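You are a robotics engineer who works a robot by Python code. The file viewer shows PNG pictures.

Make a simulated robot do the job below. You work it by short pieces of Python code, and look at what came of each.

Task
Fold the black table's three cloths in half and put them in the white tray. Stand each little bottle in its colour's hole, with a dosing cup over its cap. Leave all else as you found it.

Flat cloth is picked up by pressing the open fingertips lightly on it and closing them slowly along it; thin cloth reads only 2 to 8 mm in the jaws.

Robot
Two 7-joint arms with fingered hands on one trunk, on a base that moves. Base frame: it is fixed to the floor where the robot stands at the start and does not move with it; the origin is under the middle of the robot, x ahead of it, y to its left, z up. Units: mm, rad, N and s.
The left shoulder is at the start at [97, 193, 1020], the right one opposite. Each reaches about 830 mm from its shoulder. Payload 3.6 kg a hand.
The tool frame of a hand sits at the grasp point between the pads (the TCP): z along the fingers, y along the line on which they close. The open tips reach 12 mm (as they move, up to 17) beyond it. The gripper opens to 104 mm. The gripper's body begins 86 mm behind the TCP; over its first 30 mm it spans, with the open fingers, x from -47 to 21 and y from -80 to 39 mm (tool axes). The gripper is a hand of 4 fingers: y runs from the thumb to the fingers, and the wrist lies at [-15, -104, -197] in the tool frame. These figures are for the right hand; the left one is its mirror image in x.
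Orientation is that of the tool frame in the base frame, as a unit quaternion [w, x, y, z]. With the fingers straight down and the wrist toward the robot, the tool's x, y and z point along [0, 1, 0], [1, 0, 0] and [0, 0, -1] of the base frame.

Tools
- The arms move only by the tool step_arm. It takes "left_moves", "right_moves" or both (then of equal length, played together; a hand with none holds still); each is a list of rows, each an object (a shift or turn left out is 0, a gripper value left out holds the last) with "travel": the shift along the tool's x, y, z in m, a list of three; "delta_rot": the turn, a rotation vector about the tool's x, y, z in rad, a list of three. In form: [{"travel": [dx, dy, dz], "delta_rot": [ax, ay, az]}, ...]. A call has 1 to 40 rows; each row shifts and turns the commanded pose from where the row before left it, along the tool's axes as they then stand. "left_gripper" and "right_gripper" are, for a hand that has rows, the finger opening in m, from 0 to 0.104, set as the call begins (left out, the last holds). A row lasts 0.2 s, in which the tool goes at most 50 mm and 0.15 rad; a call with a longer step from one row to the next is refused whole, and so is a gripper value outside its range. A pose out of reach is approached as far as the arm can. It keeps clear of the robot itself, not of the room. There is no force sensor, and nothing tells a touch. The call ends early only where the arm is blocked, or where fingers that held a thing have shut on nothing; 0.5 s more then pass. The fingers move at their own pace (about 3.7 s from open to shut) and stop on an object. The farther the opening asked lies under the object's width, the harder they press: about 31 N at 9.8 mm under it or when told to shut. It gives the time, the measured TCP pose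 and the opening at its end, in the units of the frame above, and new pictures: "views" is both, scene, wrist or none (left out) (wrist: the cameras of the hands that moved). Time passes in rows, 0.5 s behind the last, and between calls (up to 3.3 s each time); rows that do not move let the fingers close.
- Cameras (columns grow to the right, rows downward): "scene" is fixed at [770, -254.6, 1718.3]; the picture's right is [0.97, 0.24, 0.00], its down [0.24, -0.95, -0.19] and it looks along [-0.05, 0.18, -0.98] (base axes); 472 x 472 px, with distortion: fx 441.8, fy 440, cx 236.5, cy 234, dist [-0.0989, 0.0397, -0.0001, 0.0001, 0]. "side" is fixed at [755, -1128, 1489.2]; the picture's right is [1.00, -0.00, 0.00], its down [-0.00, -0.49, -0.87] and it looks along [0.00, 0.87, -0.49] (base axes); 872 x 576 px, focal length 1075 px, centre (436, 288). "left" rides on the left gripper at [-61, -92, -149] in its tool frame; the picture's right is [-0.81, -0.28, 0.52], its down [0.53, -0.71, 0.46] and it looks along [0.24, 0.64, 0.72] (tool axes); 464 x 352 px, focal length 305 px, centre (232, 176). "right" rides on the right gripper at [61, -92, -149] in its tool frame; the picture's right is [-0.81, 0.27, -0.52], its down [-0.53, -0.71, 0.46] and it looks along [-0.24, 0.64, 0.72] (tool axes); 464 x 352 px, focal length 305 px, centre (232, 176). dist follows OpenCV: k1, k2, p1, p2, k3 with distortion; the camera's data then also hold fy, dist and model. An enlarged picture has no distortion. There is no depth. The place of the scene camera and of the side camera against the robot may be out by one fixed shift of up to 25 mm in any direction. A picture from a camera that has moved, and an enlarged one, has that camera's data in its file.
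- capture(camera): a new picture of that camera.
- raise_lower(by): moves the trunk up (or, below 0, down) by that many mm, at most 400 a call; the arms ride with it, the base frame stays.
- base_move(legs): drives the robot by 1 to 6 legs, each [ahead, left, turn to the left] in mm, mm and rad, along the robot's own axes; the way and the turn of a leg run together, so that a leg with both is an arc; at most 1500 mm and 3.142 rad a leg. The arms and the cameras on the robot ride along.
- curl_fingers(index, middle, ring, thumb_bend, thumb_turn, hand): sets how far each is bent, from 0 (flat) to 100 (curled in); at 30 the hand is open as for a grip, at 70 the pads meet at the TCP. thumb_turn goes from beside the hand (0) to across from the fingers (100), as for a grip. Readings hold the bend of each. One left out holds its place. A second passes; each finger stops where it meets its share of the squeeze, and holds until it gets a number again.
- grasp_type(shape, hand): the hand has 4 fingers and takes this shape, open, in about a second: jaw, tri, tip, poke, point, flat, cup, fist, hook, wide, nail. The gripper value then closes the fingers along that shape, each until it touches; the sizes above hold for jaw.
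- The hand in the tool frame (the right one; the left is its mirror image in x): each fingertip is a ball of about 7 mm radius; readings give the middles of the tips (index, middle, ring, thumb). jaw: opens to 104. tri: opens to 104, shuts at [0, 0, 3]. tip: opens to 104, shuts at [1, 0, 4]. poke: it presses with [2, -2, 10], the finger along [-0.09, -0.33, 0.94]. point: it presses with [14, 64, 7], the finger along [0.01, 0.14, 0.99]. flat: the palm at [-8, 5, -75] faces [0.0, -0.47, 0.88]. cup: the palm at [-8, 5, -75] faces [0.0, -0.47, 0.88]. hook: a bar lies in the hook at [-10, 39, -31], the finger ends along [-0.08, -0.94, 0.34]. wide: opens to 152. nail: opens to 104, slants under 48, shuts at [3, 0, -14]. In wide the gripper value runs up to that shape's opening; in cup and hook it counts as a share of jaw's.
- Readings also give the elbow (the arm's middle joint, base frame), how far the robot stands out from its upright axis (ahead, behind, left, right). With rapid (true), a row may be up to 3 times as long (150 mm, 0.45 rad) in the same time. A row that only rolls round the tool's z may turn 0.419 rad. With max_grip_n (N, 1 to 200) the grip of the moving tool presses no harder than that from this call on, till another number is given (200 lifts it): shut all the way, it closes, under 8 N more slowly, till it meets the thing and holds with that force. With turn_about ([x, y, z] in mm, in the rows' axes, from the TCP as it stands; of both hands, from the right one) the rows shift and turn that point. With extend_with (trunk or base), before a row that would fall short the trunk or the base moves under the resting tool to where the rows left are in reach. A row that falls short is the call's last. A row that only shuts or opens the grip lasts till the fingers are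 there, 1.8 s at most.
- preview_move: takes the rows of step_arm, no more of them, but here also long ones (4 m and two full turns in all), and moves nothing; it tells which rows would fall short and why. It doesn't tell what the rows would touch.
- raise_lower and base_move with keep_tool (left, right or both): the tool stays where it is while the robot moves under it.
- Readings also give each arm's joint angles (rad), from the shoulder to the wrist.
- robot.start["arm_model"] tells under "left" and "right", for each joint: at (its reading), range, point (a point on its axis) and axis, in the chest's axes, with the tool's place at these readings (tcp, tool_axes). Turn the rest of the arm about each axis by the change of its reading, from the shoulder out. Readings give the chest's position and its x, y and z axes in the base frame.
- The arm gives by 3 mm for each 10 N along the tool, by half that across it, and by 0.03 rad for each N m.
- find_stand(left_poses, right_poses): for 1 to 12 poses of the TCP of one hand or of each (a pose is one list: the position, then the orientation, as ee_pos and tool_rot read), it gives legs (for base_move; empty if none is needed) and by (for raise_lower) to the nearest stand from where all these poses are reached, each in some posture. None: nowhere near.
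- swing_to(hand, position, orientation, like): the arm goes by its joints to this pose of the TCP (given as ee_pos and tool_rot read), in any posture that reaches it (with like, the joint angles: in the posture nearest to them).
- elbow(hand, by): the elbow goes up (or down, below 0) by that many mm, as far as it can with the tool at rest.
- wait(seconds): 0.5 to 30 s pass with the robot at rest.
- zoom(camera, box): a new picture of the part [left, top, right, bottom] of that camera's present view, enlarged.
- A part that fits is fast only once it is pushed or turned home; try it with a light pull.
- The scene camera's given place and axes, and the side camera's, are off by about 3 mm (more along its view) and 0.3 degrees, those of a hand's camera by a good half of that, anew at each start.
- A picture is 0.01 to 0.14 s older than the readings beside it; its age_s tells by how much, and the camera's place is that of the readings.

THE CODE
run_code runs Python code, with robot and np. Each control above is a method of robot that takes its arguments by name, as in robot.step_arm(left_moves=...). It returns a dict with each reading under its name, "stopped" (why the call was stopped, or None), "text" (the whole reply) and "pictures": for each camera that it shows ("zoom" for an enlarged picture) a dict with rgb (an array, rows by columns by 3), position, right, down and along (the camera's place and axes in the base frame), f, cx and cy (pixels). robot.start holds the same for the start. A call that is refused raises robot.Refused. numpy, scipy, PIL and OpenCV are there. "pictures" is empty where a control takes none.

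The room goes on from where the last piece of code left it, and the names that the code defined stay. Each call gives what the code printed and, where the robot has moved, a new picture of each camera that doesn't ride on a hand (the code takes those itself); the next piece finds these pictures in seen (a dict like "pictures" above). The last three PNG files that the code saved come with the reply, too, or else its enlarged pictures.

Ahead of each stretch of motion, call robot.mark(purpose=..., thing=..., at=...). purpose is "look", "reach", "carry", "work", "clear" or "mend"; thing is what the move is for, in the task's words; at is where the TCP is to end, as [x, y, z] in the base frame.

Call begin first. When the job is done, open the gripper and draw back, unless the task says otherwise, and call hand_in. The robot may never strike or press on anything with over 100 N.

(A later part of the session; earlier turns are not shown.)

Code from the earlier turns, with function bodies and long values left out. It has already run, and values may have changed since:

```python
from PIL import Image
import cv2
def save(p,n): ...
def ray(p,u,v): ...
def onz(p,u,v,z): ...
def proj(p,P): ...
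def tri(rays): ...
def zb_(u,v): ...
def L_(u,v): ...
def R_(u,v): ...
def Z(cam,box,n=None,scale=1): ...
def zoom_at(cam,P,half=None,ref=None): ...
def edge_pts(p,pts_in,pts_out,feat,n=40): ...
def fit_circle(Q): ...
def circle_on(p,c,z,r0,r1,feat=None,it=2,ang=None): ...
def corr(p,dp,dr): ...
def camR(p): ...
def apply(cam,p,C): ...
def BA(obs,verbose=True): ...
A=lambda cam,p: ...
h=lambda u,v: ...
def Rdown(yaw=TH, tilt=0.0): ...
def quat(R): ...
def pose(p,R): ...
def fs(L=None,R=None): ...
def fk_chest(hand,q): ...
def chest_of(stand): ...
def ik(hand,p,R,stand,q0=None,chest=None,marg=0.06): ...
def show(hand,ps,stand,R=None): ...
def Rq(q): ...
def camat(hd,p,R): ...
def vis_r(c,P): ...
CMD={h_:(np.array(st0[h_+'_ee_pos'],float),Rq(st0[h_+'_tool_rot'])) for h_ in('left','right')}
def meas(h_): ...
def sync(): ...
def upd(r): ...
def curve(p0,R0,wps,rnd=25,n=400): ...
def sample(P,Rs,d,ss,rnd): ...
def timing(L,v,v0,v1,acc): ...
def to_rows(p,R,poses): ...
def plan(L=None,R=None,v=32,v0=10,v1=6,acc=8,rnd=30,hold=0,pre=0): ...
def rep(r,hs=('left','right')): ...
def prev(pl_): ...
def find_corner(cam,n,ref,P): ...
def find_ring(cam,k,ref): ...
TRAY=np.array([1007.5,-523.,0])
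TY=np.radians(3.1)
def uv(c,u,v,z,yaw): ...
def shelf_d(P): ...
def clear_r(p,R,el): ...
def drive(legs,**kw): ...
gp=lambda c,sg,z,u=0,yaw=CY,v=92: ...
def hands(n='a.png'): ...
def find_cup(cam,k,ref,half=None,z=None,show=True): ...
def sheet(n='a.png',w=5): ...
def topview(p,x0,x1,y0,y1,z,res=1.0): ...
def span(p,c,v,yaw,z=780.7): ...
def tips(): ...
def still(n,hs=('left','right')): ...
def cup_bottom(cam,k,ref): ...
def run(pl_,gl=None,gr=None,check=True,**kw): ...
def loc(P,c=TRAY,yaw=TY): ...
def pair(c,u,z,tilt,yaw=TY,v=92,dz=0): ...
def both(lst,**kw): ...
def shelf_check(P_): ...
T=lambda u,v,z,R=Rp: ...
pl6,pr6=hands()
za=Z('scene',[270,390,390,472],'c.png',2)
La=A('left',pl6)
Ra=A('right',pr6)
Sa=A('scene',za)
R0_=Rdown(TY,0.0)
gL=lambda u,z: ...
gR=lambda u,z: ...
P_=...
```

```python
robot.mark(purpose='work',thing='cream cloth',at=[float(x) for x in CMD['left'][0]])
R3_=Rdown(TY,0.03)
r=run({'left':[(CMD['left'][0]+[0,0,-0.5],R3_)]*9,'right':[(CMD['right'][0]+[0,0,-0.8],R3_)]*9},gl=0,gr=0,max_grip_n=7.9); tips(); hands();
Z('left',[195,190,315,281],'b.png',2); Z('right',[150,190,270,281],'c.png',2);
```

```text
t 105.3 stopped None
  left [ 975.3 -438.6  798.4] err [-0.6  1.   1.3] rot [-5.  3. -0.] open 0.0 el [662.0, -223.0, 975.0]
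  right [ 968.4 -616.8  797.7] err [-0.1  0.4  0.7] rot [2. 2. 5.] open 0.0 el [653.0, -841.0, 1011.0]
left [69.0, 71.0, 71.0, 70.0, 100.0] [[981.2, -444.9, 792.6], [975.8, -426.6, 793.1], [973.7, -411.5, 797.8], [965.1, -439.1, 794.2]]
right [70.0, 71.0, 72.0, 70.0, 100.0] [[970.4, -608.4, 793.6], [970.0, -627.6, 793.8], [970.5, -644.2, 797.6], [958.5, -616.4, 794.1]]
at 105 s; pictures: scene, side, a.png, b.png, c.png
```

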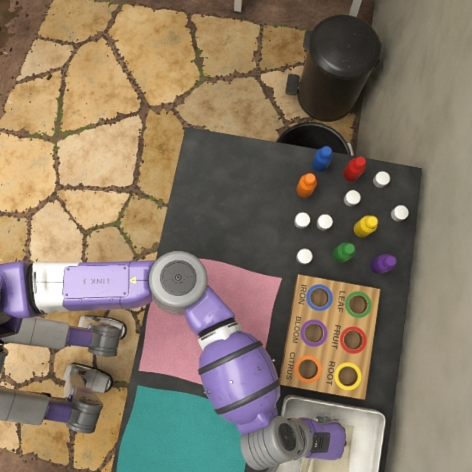

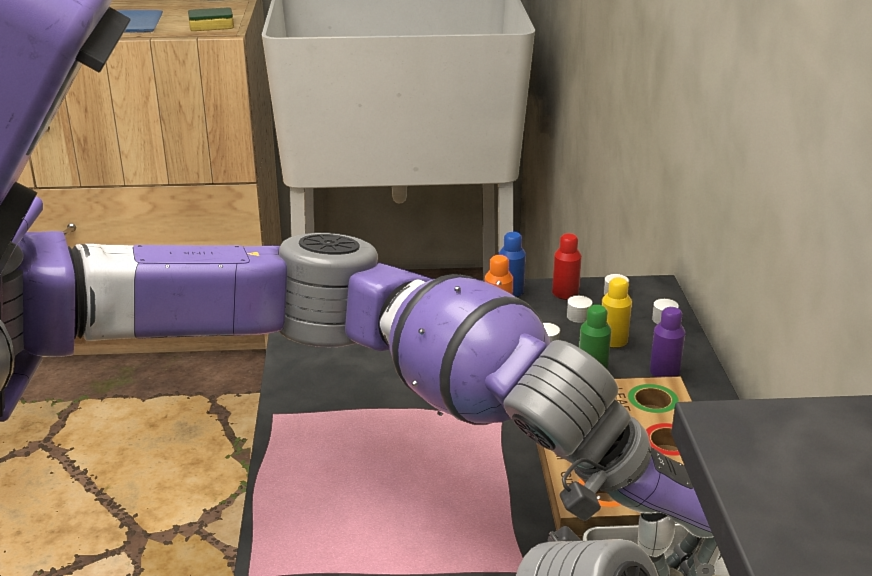

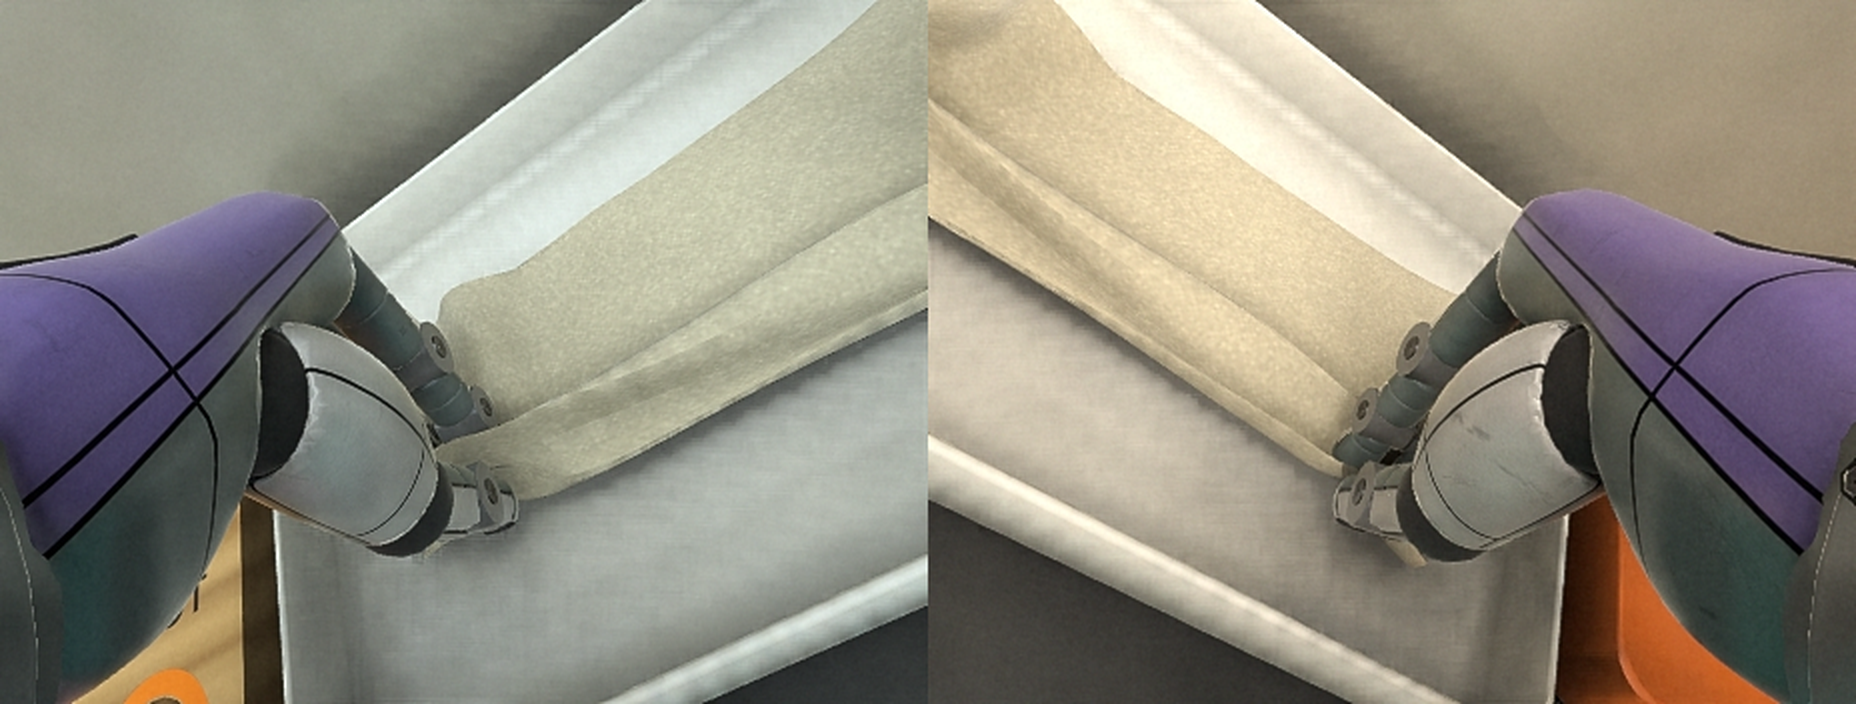

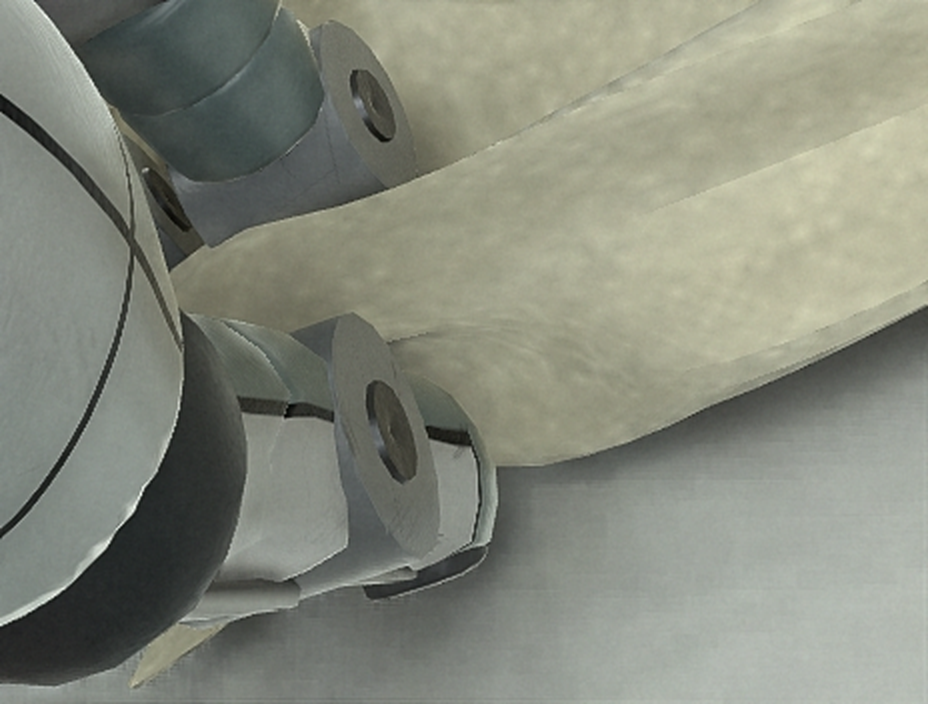

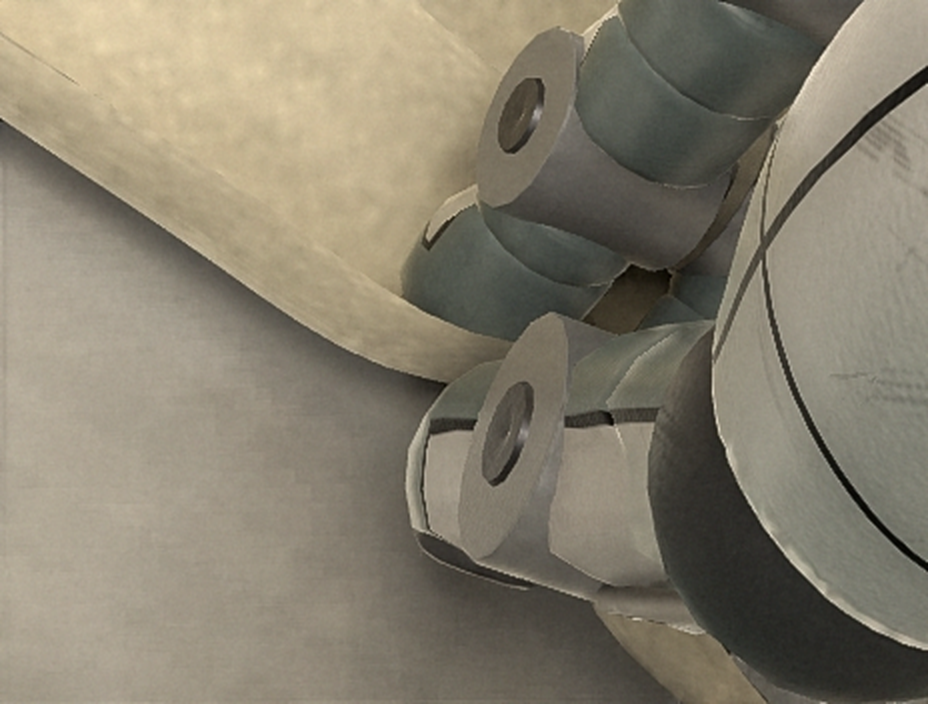

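```python
robot.mark(purpose='carry',thing='cream cloth',at=[float(x) for x in uv(TRAY,55,89,802,TY)])
def pr_(u,z,t,uL=None,vL=89,vR=-89,dzL=0): R=Rdown(TY,t); return (uv(TRAY,u if uL is None else uL,vL,z+dzL,TY),R),(uv(TRAY,u,vR,z,TY),R)
P_=both([pr_(-40,850,0.15,uL=-30,vL=86,vR=-92),pr_(-55,928,0.35,dzL=-10)],v=20,v0=6,v1=6,acc=5); print(shelf_check(P_))
r=run(P_); tips(); pl6,pr6=hands(); za=Z('scene',[250,380,370,472],'c.png',2)
```

```text
133.3834521419515
t 107.7 stopped None
  left [ 947.7 -435.7  918.9] err [-0.1  1.4  0.9] rot [-1. -3.  0.] open 0.0 el [648.0, -179.0, 1009.0]
  right [ 957.5 -614.6  929.1] err [0.1 0.2 1.1] rot [-2.  4. -3.] open 0.0 el [632.0, -877.0, 1053.0]
left [69.0, 71.0, 71.0, 70.0, 100.0] [[955.2, -441.9, 915.1], [949.8, -423.6, 914.3], [946.2, -408.5, 918.3], [940.7, -436.2, 912.2]]
right [70.0, 71.0, 72.0, 70.0, 100.0] [[960.5, -606.5, 925.9], [960.1, -625.4, 925.7], [959.4, -642.0, 929.2], [949.2, -614.0, 922.6]]
at 108 s; pictures: scene, side, a.png, c.png
```

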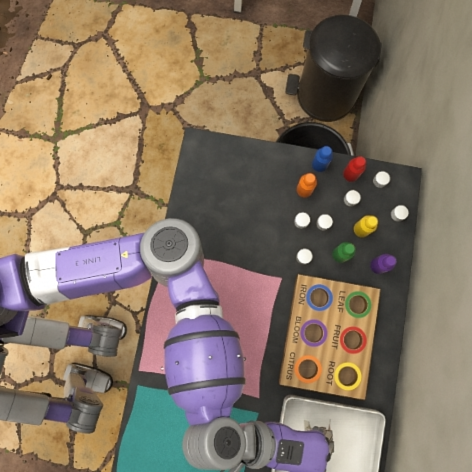

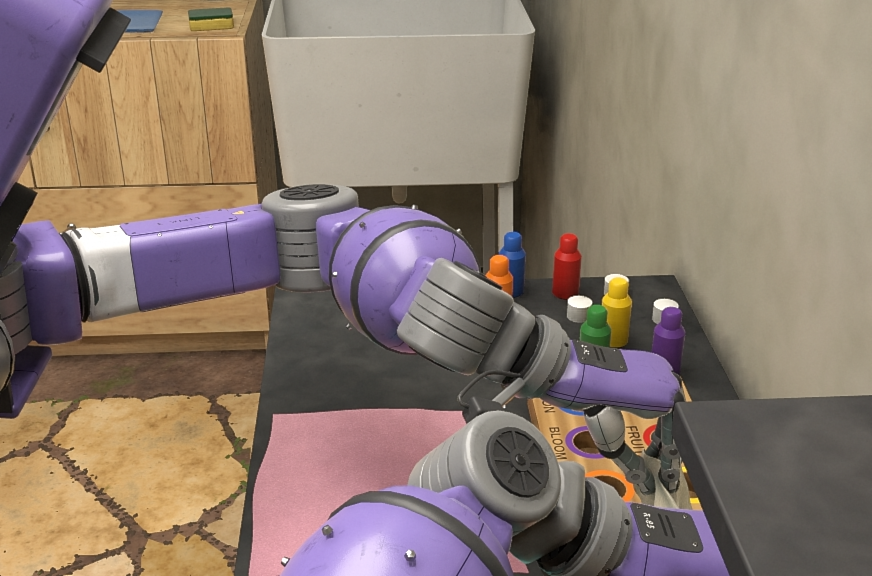

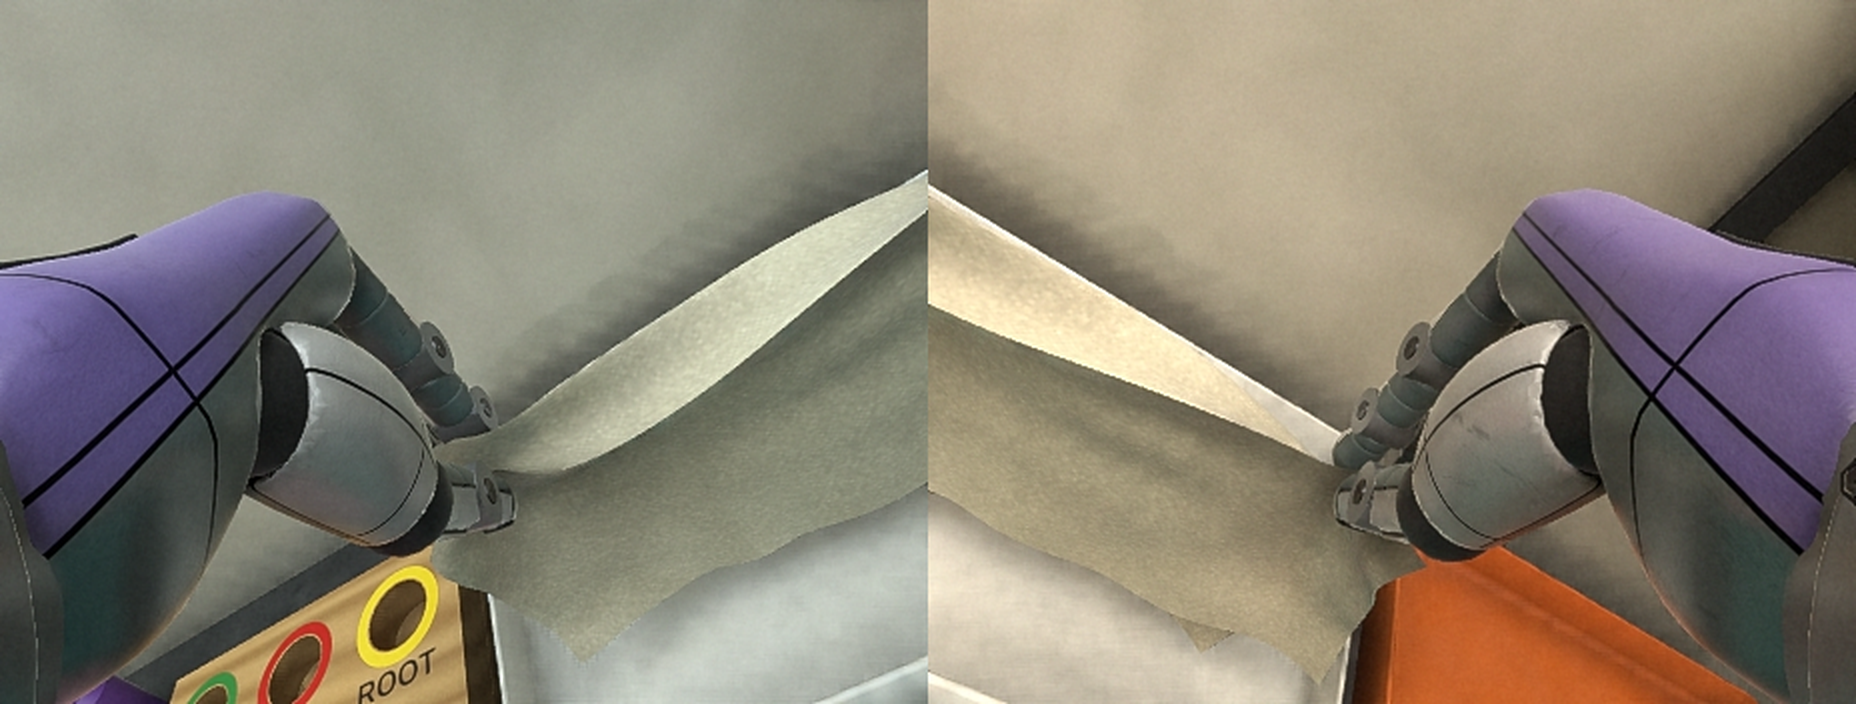

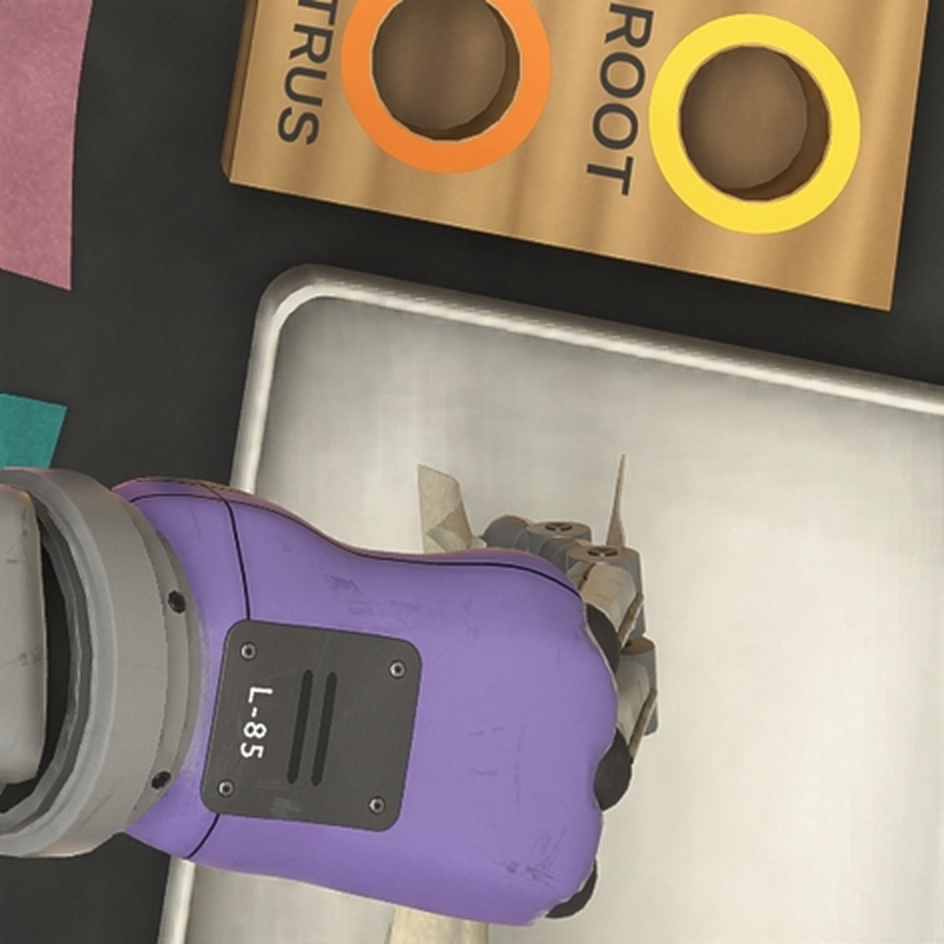

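```python
La=A('left',pl6);Ra=A('right',pr6);Sa=A('scene',za)
P,e=tri([ray(La,*h(583,664)),ray(Sa,*h(418,465))]); print('near-left',loc(P),P[2],e)
for z in (790,805,820,835): print(z,'far-left',loc(onz(Sa,*h(624,456),z)),'near-right',loc(onz(Ra,*h(1320-928,682),z)),'far-right',loc(onz(Ra,*h(1200-928,652),z)))
Z('side',[610,450,730,529],'b.png');
```

```text
near-left [-59.4 112.5] 818.2407462170027 [0.4, 0.4]
790 far-left [ -2.9 119.3] near-right [ -34.2 -149.3] far-right [-44.8 -91.9]
805 far-left [ -6.4 122. ] near-right [ -43.6 -141.9] far-right [-53.6 -87.9]
820 far-left [ -9.9 124.7] near-right [ -53.  -134.4] far-right [-62.4 -84. ]
835 far-left [-13.4 127.4] near-right [ -62.5 -127. ] far-right [-71.2 -80.1]
at 108 s; pictures: b.png
```

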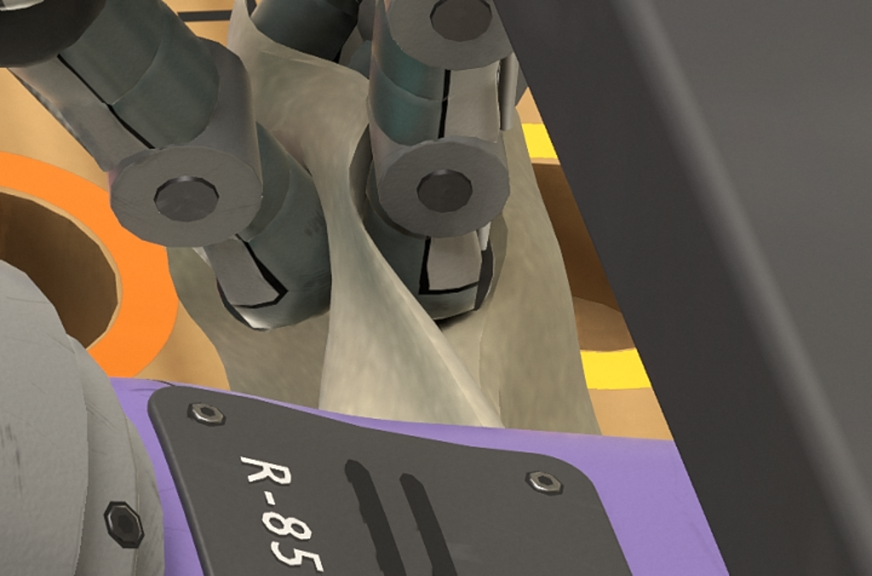

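```python
P_=both([pr_(-140,958,0.28,dzL=-8),pr_(-168,935,0.22,dzL=-15),pr_(-160,895,0.22,dzL=-18),pr_(-95,875,0.24,dzL=-12)],v=24,v0=10,v1=12,acc=6,rnd=22); print(len(P_['left']),shelf_check(P_))
P2=None
c0=dict(CMD); CMD.update({k:P_[k][-1] for k in P_})
P2=both([pr_(-10,853,0.25,dzL=-5),pr_(38,826,0.24),pr_(57,804,0.22)],v=16,v0=13,v1=4,acc=4,rnd=20); CMD.update(c0)
PP={k:P_[k]+P2[k] for k in P_}; print(len(PP['left']))
r=run(PP); tips(); pl6,pr6=hands(); za=Z('scene',[270,390,400,472],'c.png',2)
```

```text
12 136.1167273885893
25
t 114.0 stopped None
  left [1059.3 -430.   805.9] err [-0.3  1.   1.9] rot [-1. -3. -2.] open 0.0 el [672.0, -263.0, 973.0]
  right [1069.5 -608.   804.9] err [0.3 0.8 0.9] rot [-0.  2.  1.] open 0.0 el [675.0, -773.0, 997.9]
left [69.0, 71.0, 71.0, 70.0, 100.0] [[1066.2, -436.3, 801.3], [1060.8, -417.9, 800.9], [1057.8, -402.8, 805.3], [1051.5, -430.5, 800.1]]
right [70.0, 71.0, 72.0, 70.0, 100.0] [[1072.0, -600.0, 801.3], [1071.8, -618.6, 799.4], [1071.5, -635.4, 804.9], [1060.4, -607.5, 799.5]]
at 114 s; pictures: scene, side, a.png, c.png
```

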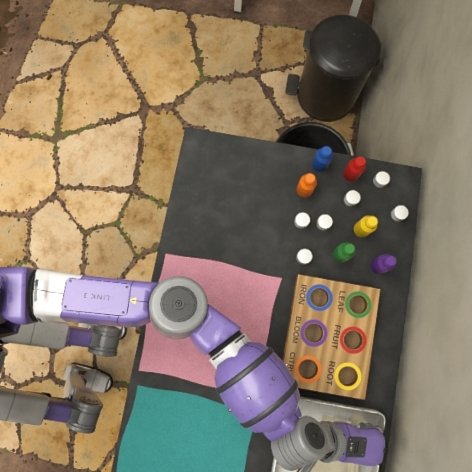

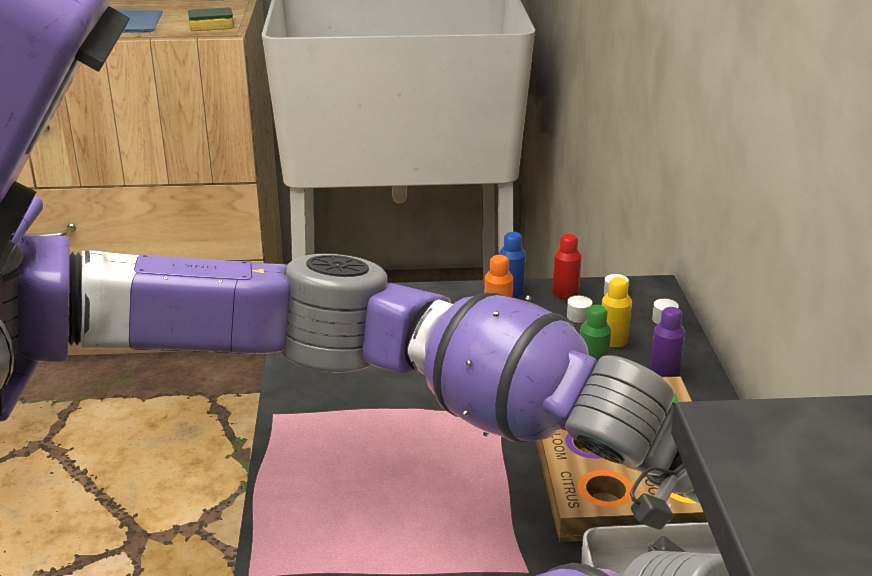

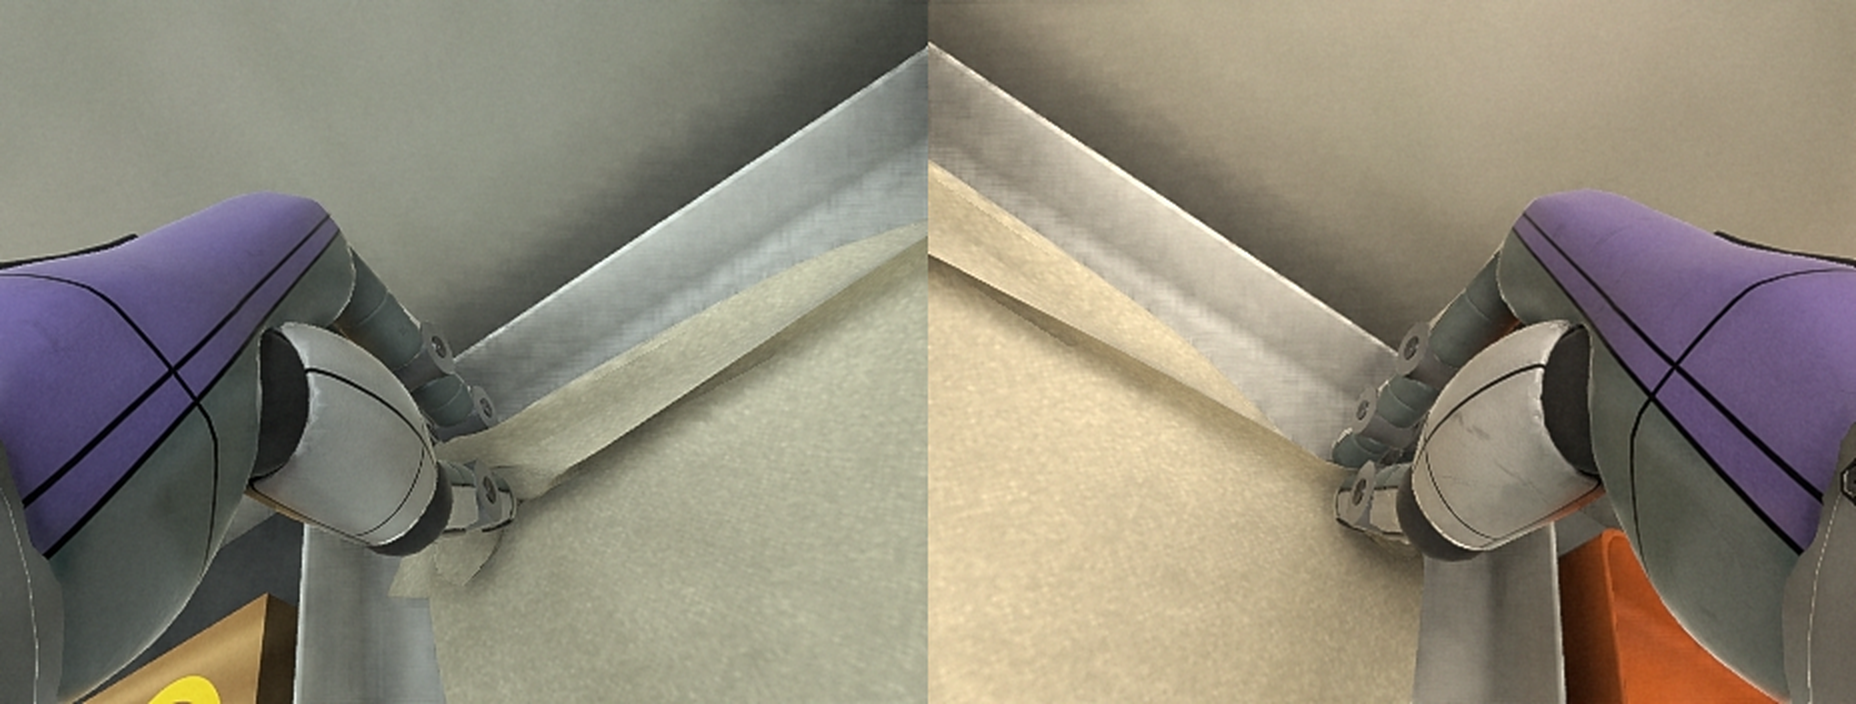

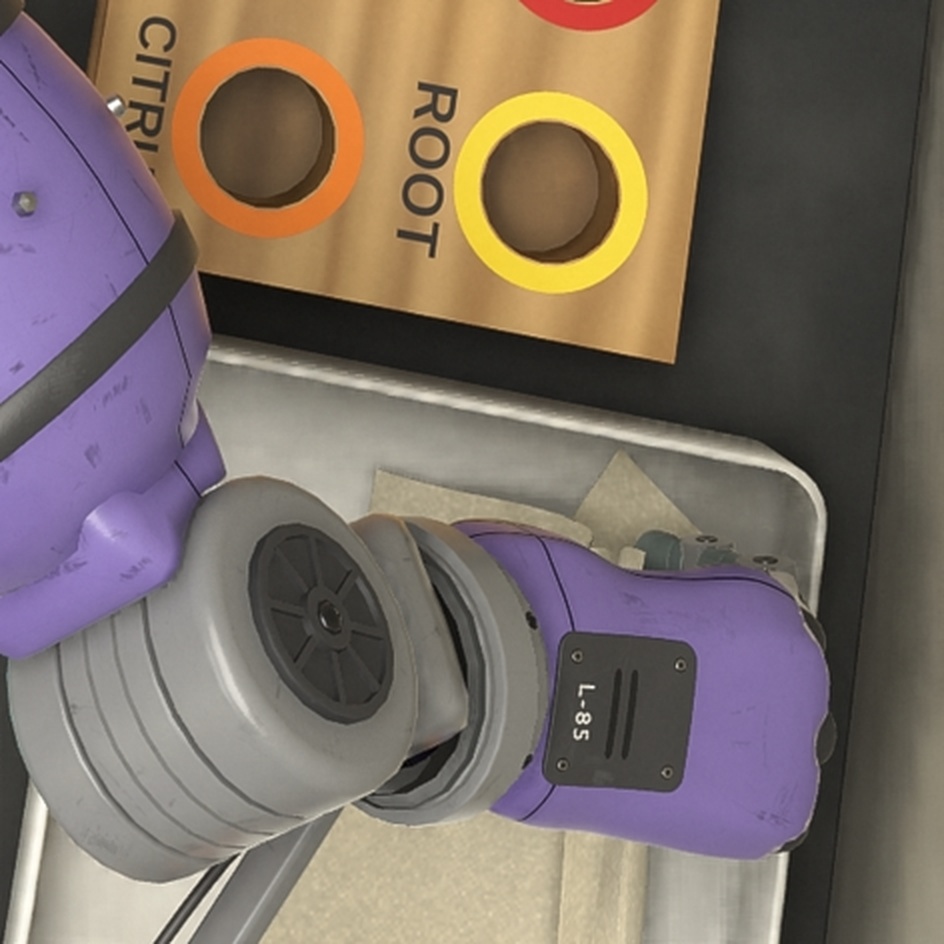

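```python
robot.mark(purpose='clear',thing='cream cloth',at=[float(x) for x in uv(TRAY,-150,89,875,TY)])
P_=both([pr_(57,807,0.22),pr_(55,848,0.22),pr_(-150,878,0.1)],v=30,v0=3,v1=10,acc=7,rnd=20,pre=1)
r=run(P_,gl=18,gr=18)
pl6,pr6=hands(); za=Z('scene',[270,380,400,472],'c.png',2)
```

```text
t 118.0 stopped None
  left [ 853.  -440.6  878.6] err [0.1 1.6 0.6] rot [ 1. -3.  3.] open 17.9 el [639.0, -164.0, 1004.0]
  right [ 863.1 -620.   877.6] err [ 0.6 -0.  -0.4] rot [-1. -3. -3.] open 19.2 el [614.0, -902.0, 1049.0]
at 118 s; pictures: scene, side, a.png, c.png
```

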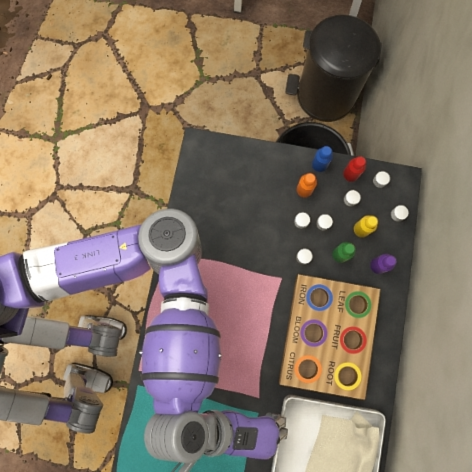

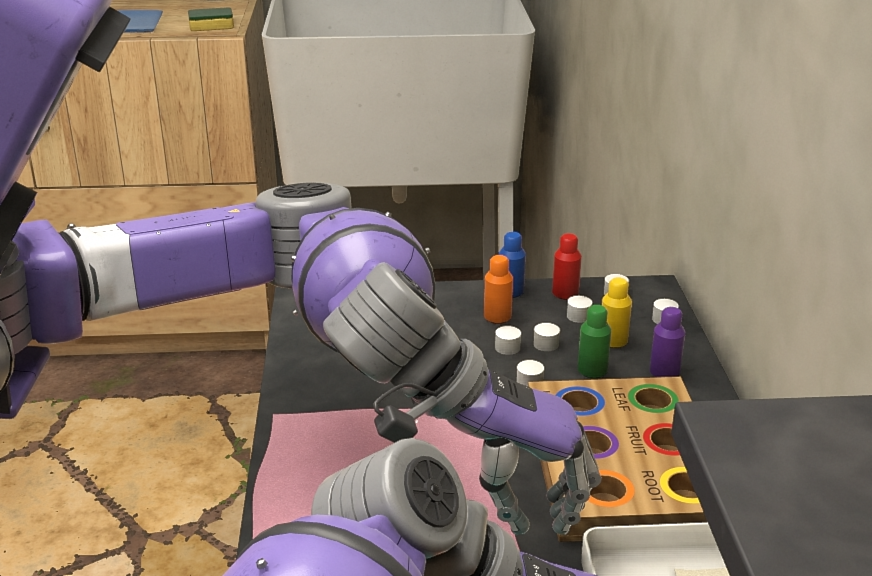

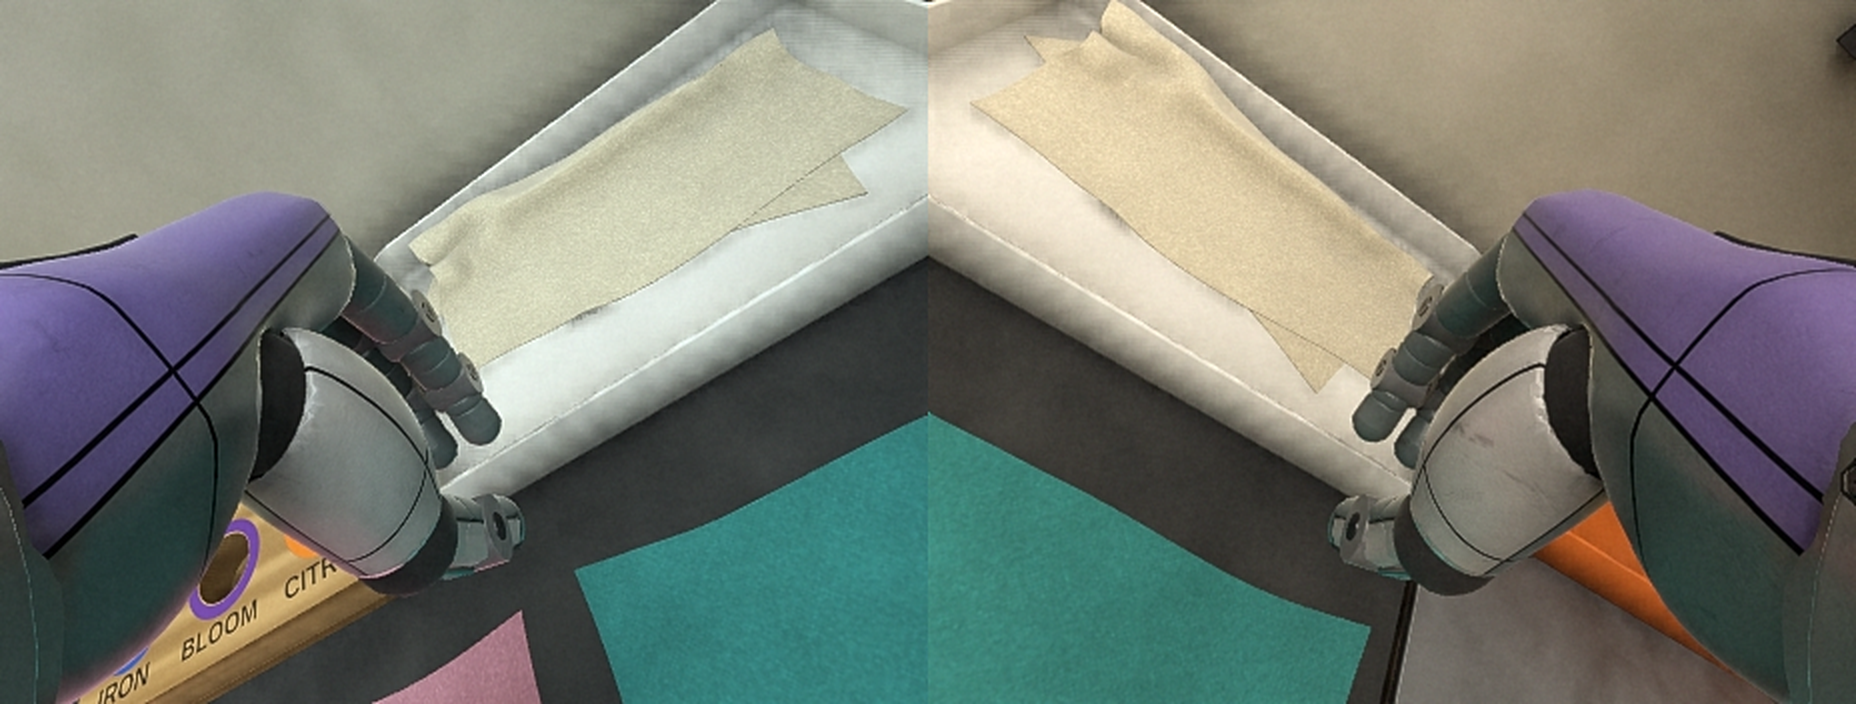

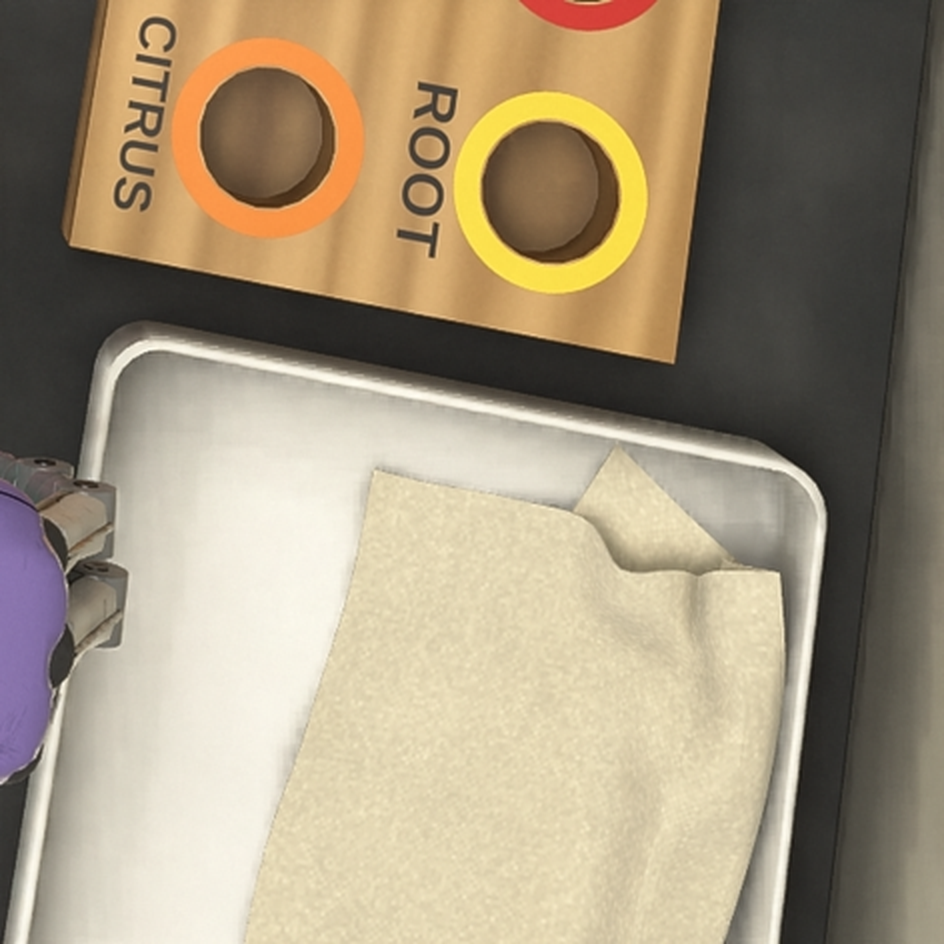

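```python
def grid(c,yaw,u0,u1,v0,v1,res):
    us=np.arange(u0,u1,res); vs=np.arange(v1,v0,-res); U,V=np.meshgrid(us,vs)
    return us,vs,c[0]+U*np.cos(yaw)-V*np.sin(yaw),c[1]+U*np.sin(yaw)+V*np.cos(yaw)
def multi_zoom(cam,ref,X,Y,zs,fac=3):
    H,W=ref['rgb'].shape[:2]; px=np.vstack([proj(ref,np.stack([X[::8,::8],Y[::8,::8],0*X[::8,::8]+z],-1)).reshape(-1,2) for z in zs])
    x0,y0=np.clip(px.min(0),0,[W,H]); x1,y1=np.clip(px.max(0),0,[W,H]); w,hh=int(W/fac),int(H/fac); out=[]
    for a in np.arange(x0,x1,w-8):
        for b in np.arange(y0,y1,hh-8):
            a_,b_=int(min(a,W-w)),int(min(b,H-hh)); out.append(A(cam,robot.zoom(camera=cam,box=[a_,b_,a_+w,b_+hh])['pictures']['zoom']))
    return out
def warp(ps,X,Y,z):
    out=np.zeros(X.shape+(3,),np.float32); P=np.stack([X,Y,0*X+z],-1)
    for p in ps:
        U=proj(p,P).astype(np.float32); H,W=p['rgb'].shape[:2]; m=(U[...,0]>1)&(U[...,0]<W-2)&(U[...,1]>1)&(U[...,1]<H-2)
        if 'n' not in p:
            g=p['rgb'].astype(np.float32); p['n']=g
        out[m]=cv2.remap(p['n'],U[...,0],U[...,1],cv2.INTER_LINEAR)[m]
    return out
def sweep(PA,PB,X,Y,zs,win=7):
    G=lambda a,s:cv2.GaussianBlur(a,(0,0),s); sc=[]
    for z in zs:
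        a=warp(PA,X,Y,z).mean(2); b=warp(PB,X,Y,z).mean(2)
        a=np.clip(G(a,0.9)-G(a,3),-4,4); b=np.clip(G(b,0.9)-G(b,3),-4,4)
        sc.append(G(a*b,win)/np.sqrt(G(a*a,win)*G(b*b,win)+1e-3))
    sc=np.array(sc); return np.array(zs)[sc.argmax(0)],sc.max(0)
def hmap(c,yaw,u0,u1,v0,v1,cams=('left','right'),z0=780,z1=822,n='a.png',res=0.5,fac=3):
    us,vs,X,Y=grid(c,yaw,u0,u1,v0,v1,res); zs=np.arange(z0,z1,1.0)
    PS=[multi_zoom(k,robot.capture(camera=k)['pictures'][k],X,Y,(z0,z1),fac if k in('left','right') else 5) for k in cams]
    Hm,Sc=sweep(PS[0],PS[1],X,Y,zs)
    col=cv2.applyColorMap(((Hm-z0)/(z1-z0)*255).astype(np.uint8),cv2.COLORMAP_JET)[...,::-1].copy(); col[Sc<0.35]=0
    Image.fromarray(np.hstack([col,warp(PS[0],X,Y,z0+6).astype(np.uint8),warp(PS[1],X,Y,z0+6).astype(np.uint8)])).save(n)
    return us,vs,Hm,Sc
us,vs,Hm,Sc=hmap(TRAY,TY,-100,100,-150,150)
def prof(v,step=6):
    j=np.argmin(abs(vs-v)); print('v',v,' '.join(('%d'%(Hm[j,i]-783) if Sc[j,i]>0.35 else '.') for i in range(0,len(us),int(step/0.5))))
print('u',us[::12].astype(int))
for v in (110,90,70,50,30,0,-30,-60,-90,-110): prof(v)
```

```text
u [-100  -94  -88  -82  -76  -70  -64  -58  -52  -46  -40  -34  -28  -22
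  -16  -10   -4    2    8   14   20   26   32   38   44   50   56   62
   68   74   80   86   92   98]
v 110 . . . . 30 21 12 . . . . 17 5 0 -3 -3 1 1 1 1 1 1 1 2 3 11 21 19 17 16 22 26 1 1
v 90 . . . 4 0 -2 38 34 29 24 17 10 4 2 2 1 1 1 1 1 1 2 2 2 3 2 3 7 9 12 34 31 25 25
v 70 -2 21 17 9 2 -3 -3 28 23 16 12 6 0 1 1 1 1 1 1 1 2 2 2 2 2 2 5 13 38 36 32 27 37 35
v 50 -2 -3 18 8 1 -3 31 26 21 17 8 5 3 3 3 2 3 3 3 2 2 1 1 2 2 2 4 12 21 23 25 23 20 35
v 30 -2 27 18 12 3 -2 -3 23 18 13 8 5 3 3 3 3 2 3 2 2 1 2 2 2 2 5 5 19 29 25 22 18 15 13
v 0 32 26 20 11 5 33 28 21 14 11 3 3 3 3 3 3 2 2 1 . 4 2 2 2 38 36 33 29 24 21 18 15 37 35
v -30 -2 27 16 12 3 -3 23 17 12 6 2 -3 -3 3 3 3 2 2 3 3 3 2 2 3 38 36 32 29 24 21 18 14 10 35
v -60 -2 22 18 12 5 -2 -3 7 4 3 3 2 3 3 2 3 3 2 2 2 3 4 4 4 3 3 4 12 18 16 19 38 38 34
v -90 . . . . 38 38 33 28 24 20 0 3 2 4 4 3 3 3 3 3 3 3 3 3 3 4 6 8 14 13 11 38 38 36
v -110 . . . . . . . . . . . . . . . . . 4 4 4 4 4 3 3 5 13 15 31 17 . 17 15 12 -3
at 118 s; pictures: a.png
```

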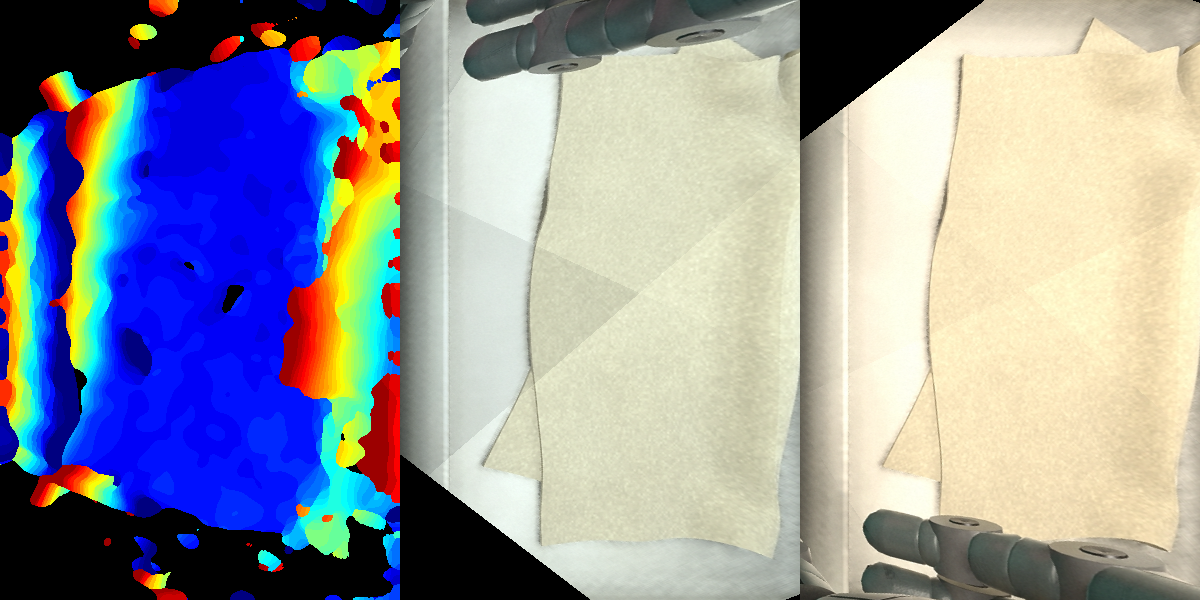

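```python
robot.mark(purpose='mend',thing='cream cloth',at=[float(x) for x in uv(TRAY,21.5,93,796,TY)])
RL=Rdown(TY,0.02); RR=Rdown(TY,0.02)
gL=lambda u,z:(uv(TRAY,u,93,z,TY),RL); gR=lambda u,z:(uv(TRAY,u,-101,z,TY),RR)
P_=plan(L=[gL(0,860),gL(21.5,820),gL(21.5,795.2)],R=[gR(-5,860),gR(13.5,820),gR(13.5,795.2)],v=28,v0=10,v1=2,acc=5,rnd=25); print(len(P_['left']))
r=run(P_,gl=54,gr=54); tips(); hands();
```

```text
12
t 120.9 stopped None
  left [1023.4 -427.7  796.3] err [-0.5  1.3  1.1] rot [-5.  1. -0.] open 52.8 el [673.0, -259.0, 981.0]
  right [1027.  -623.   796.7] err [0.6 0.1 1.5] rot [-2.  2.  4.] open 53.1 el [672.0, -792.0, 1007.0]
left [49.0, 49.0, 50.0, 52.0, 100.0] [[1057.6, -432.4, 793.1], [1057.1, -414.9, 792.1], [1056.2, -398.1, 795.9], [988.5, -429.5, 793.0]]
right [50.0, 50.0, 49.0, 50.0, 100.0] [[1061.3, -614.6, 793.8], [1061.9, -632.1, 793.8], [1063.4, -648.8, 797.4], [992.3, -625.0, 793.8]]
at 121 s; pictures: scene, side, a.png
```

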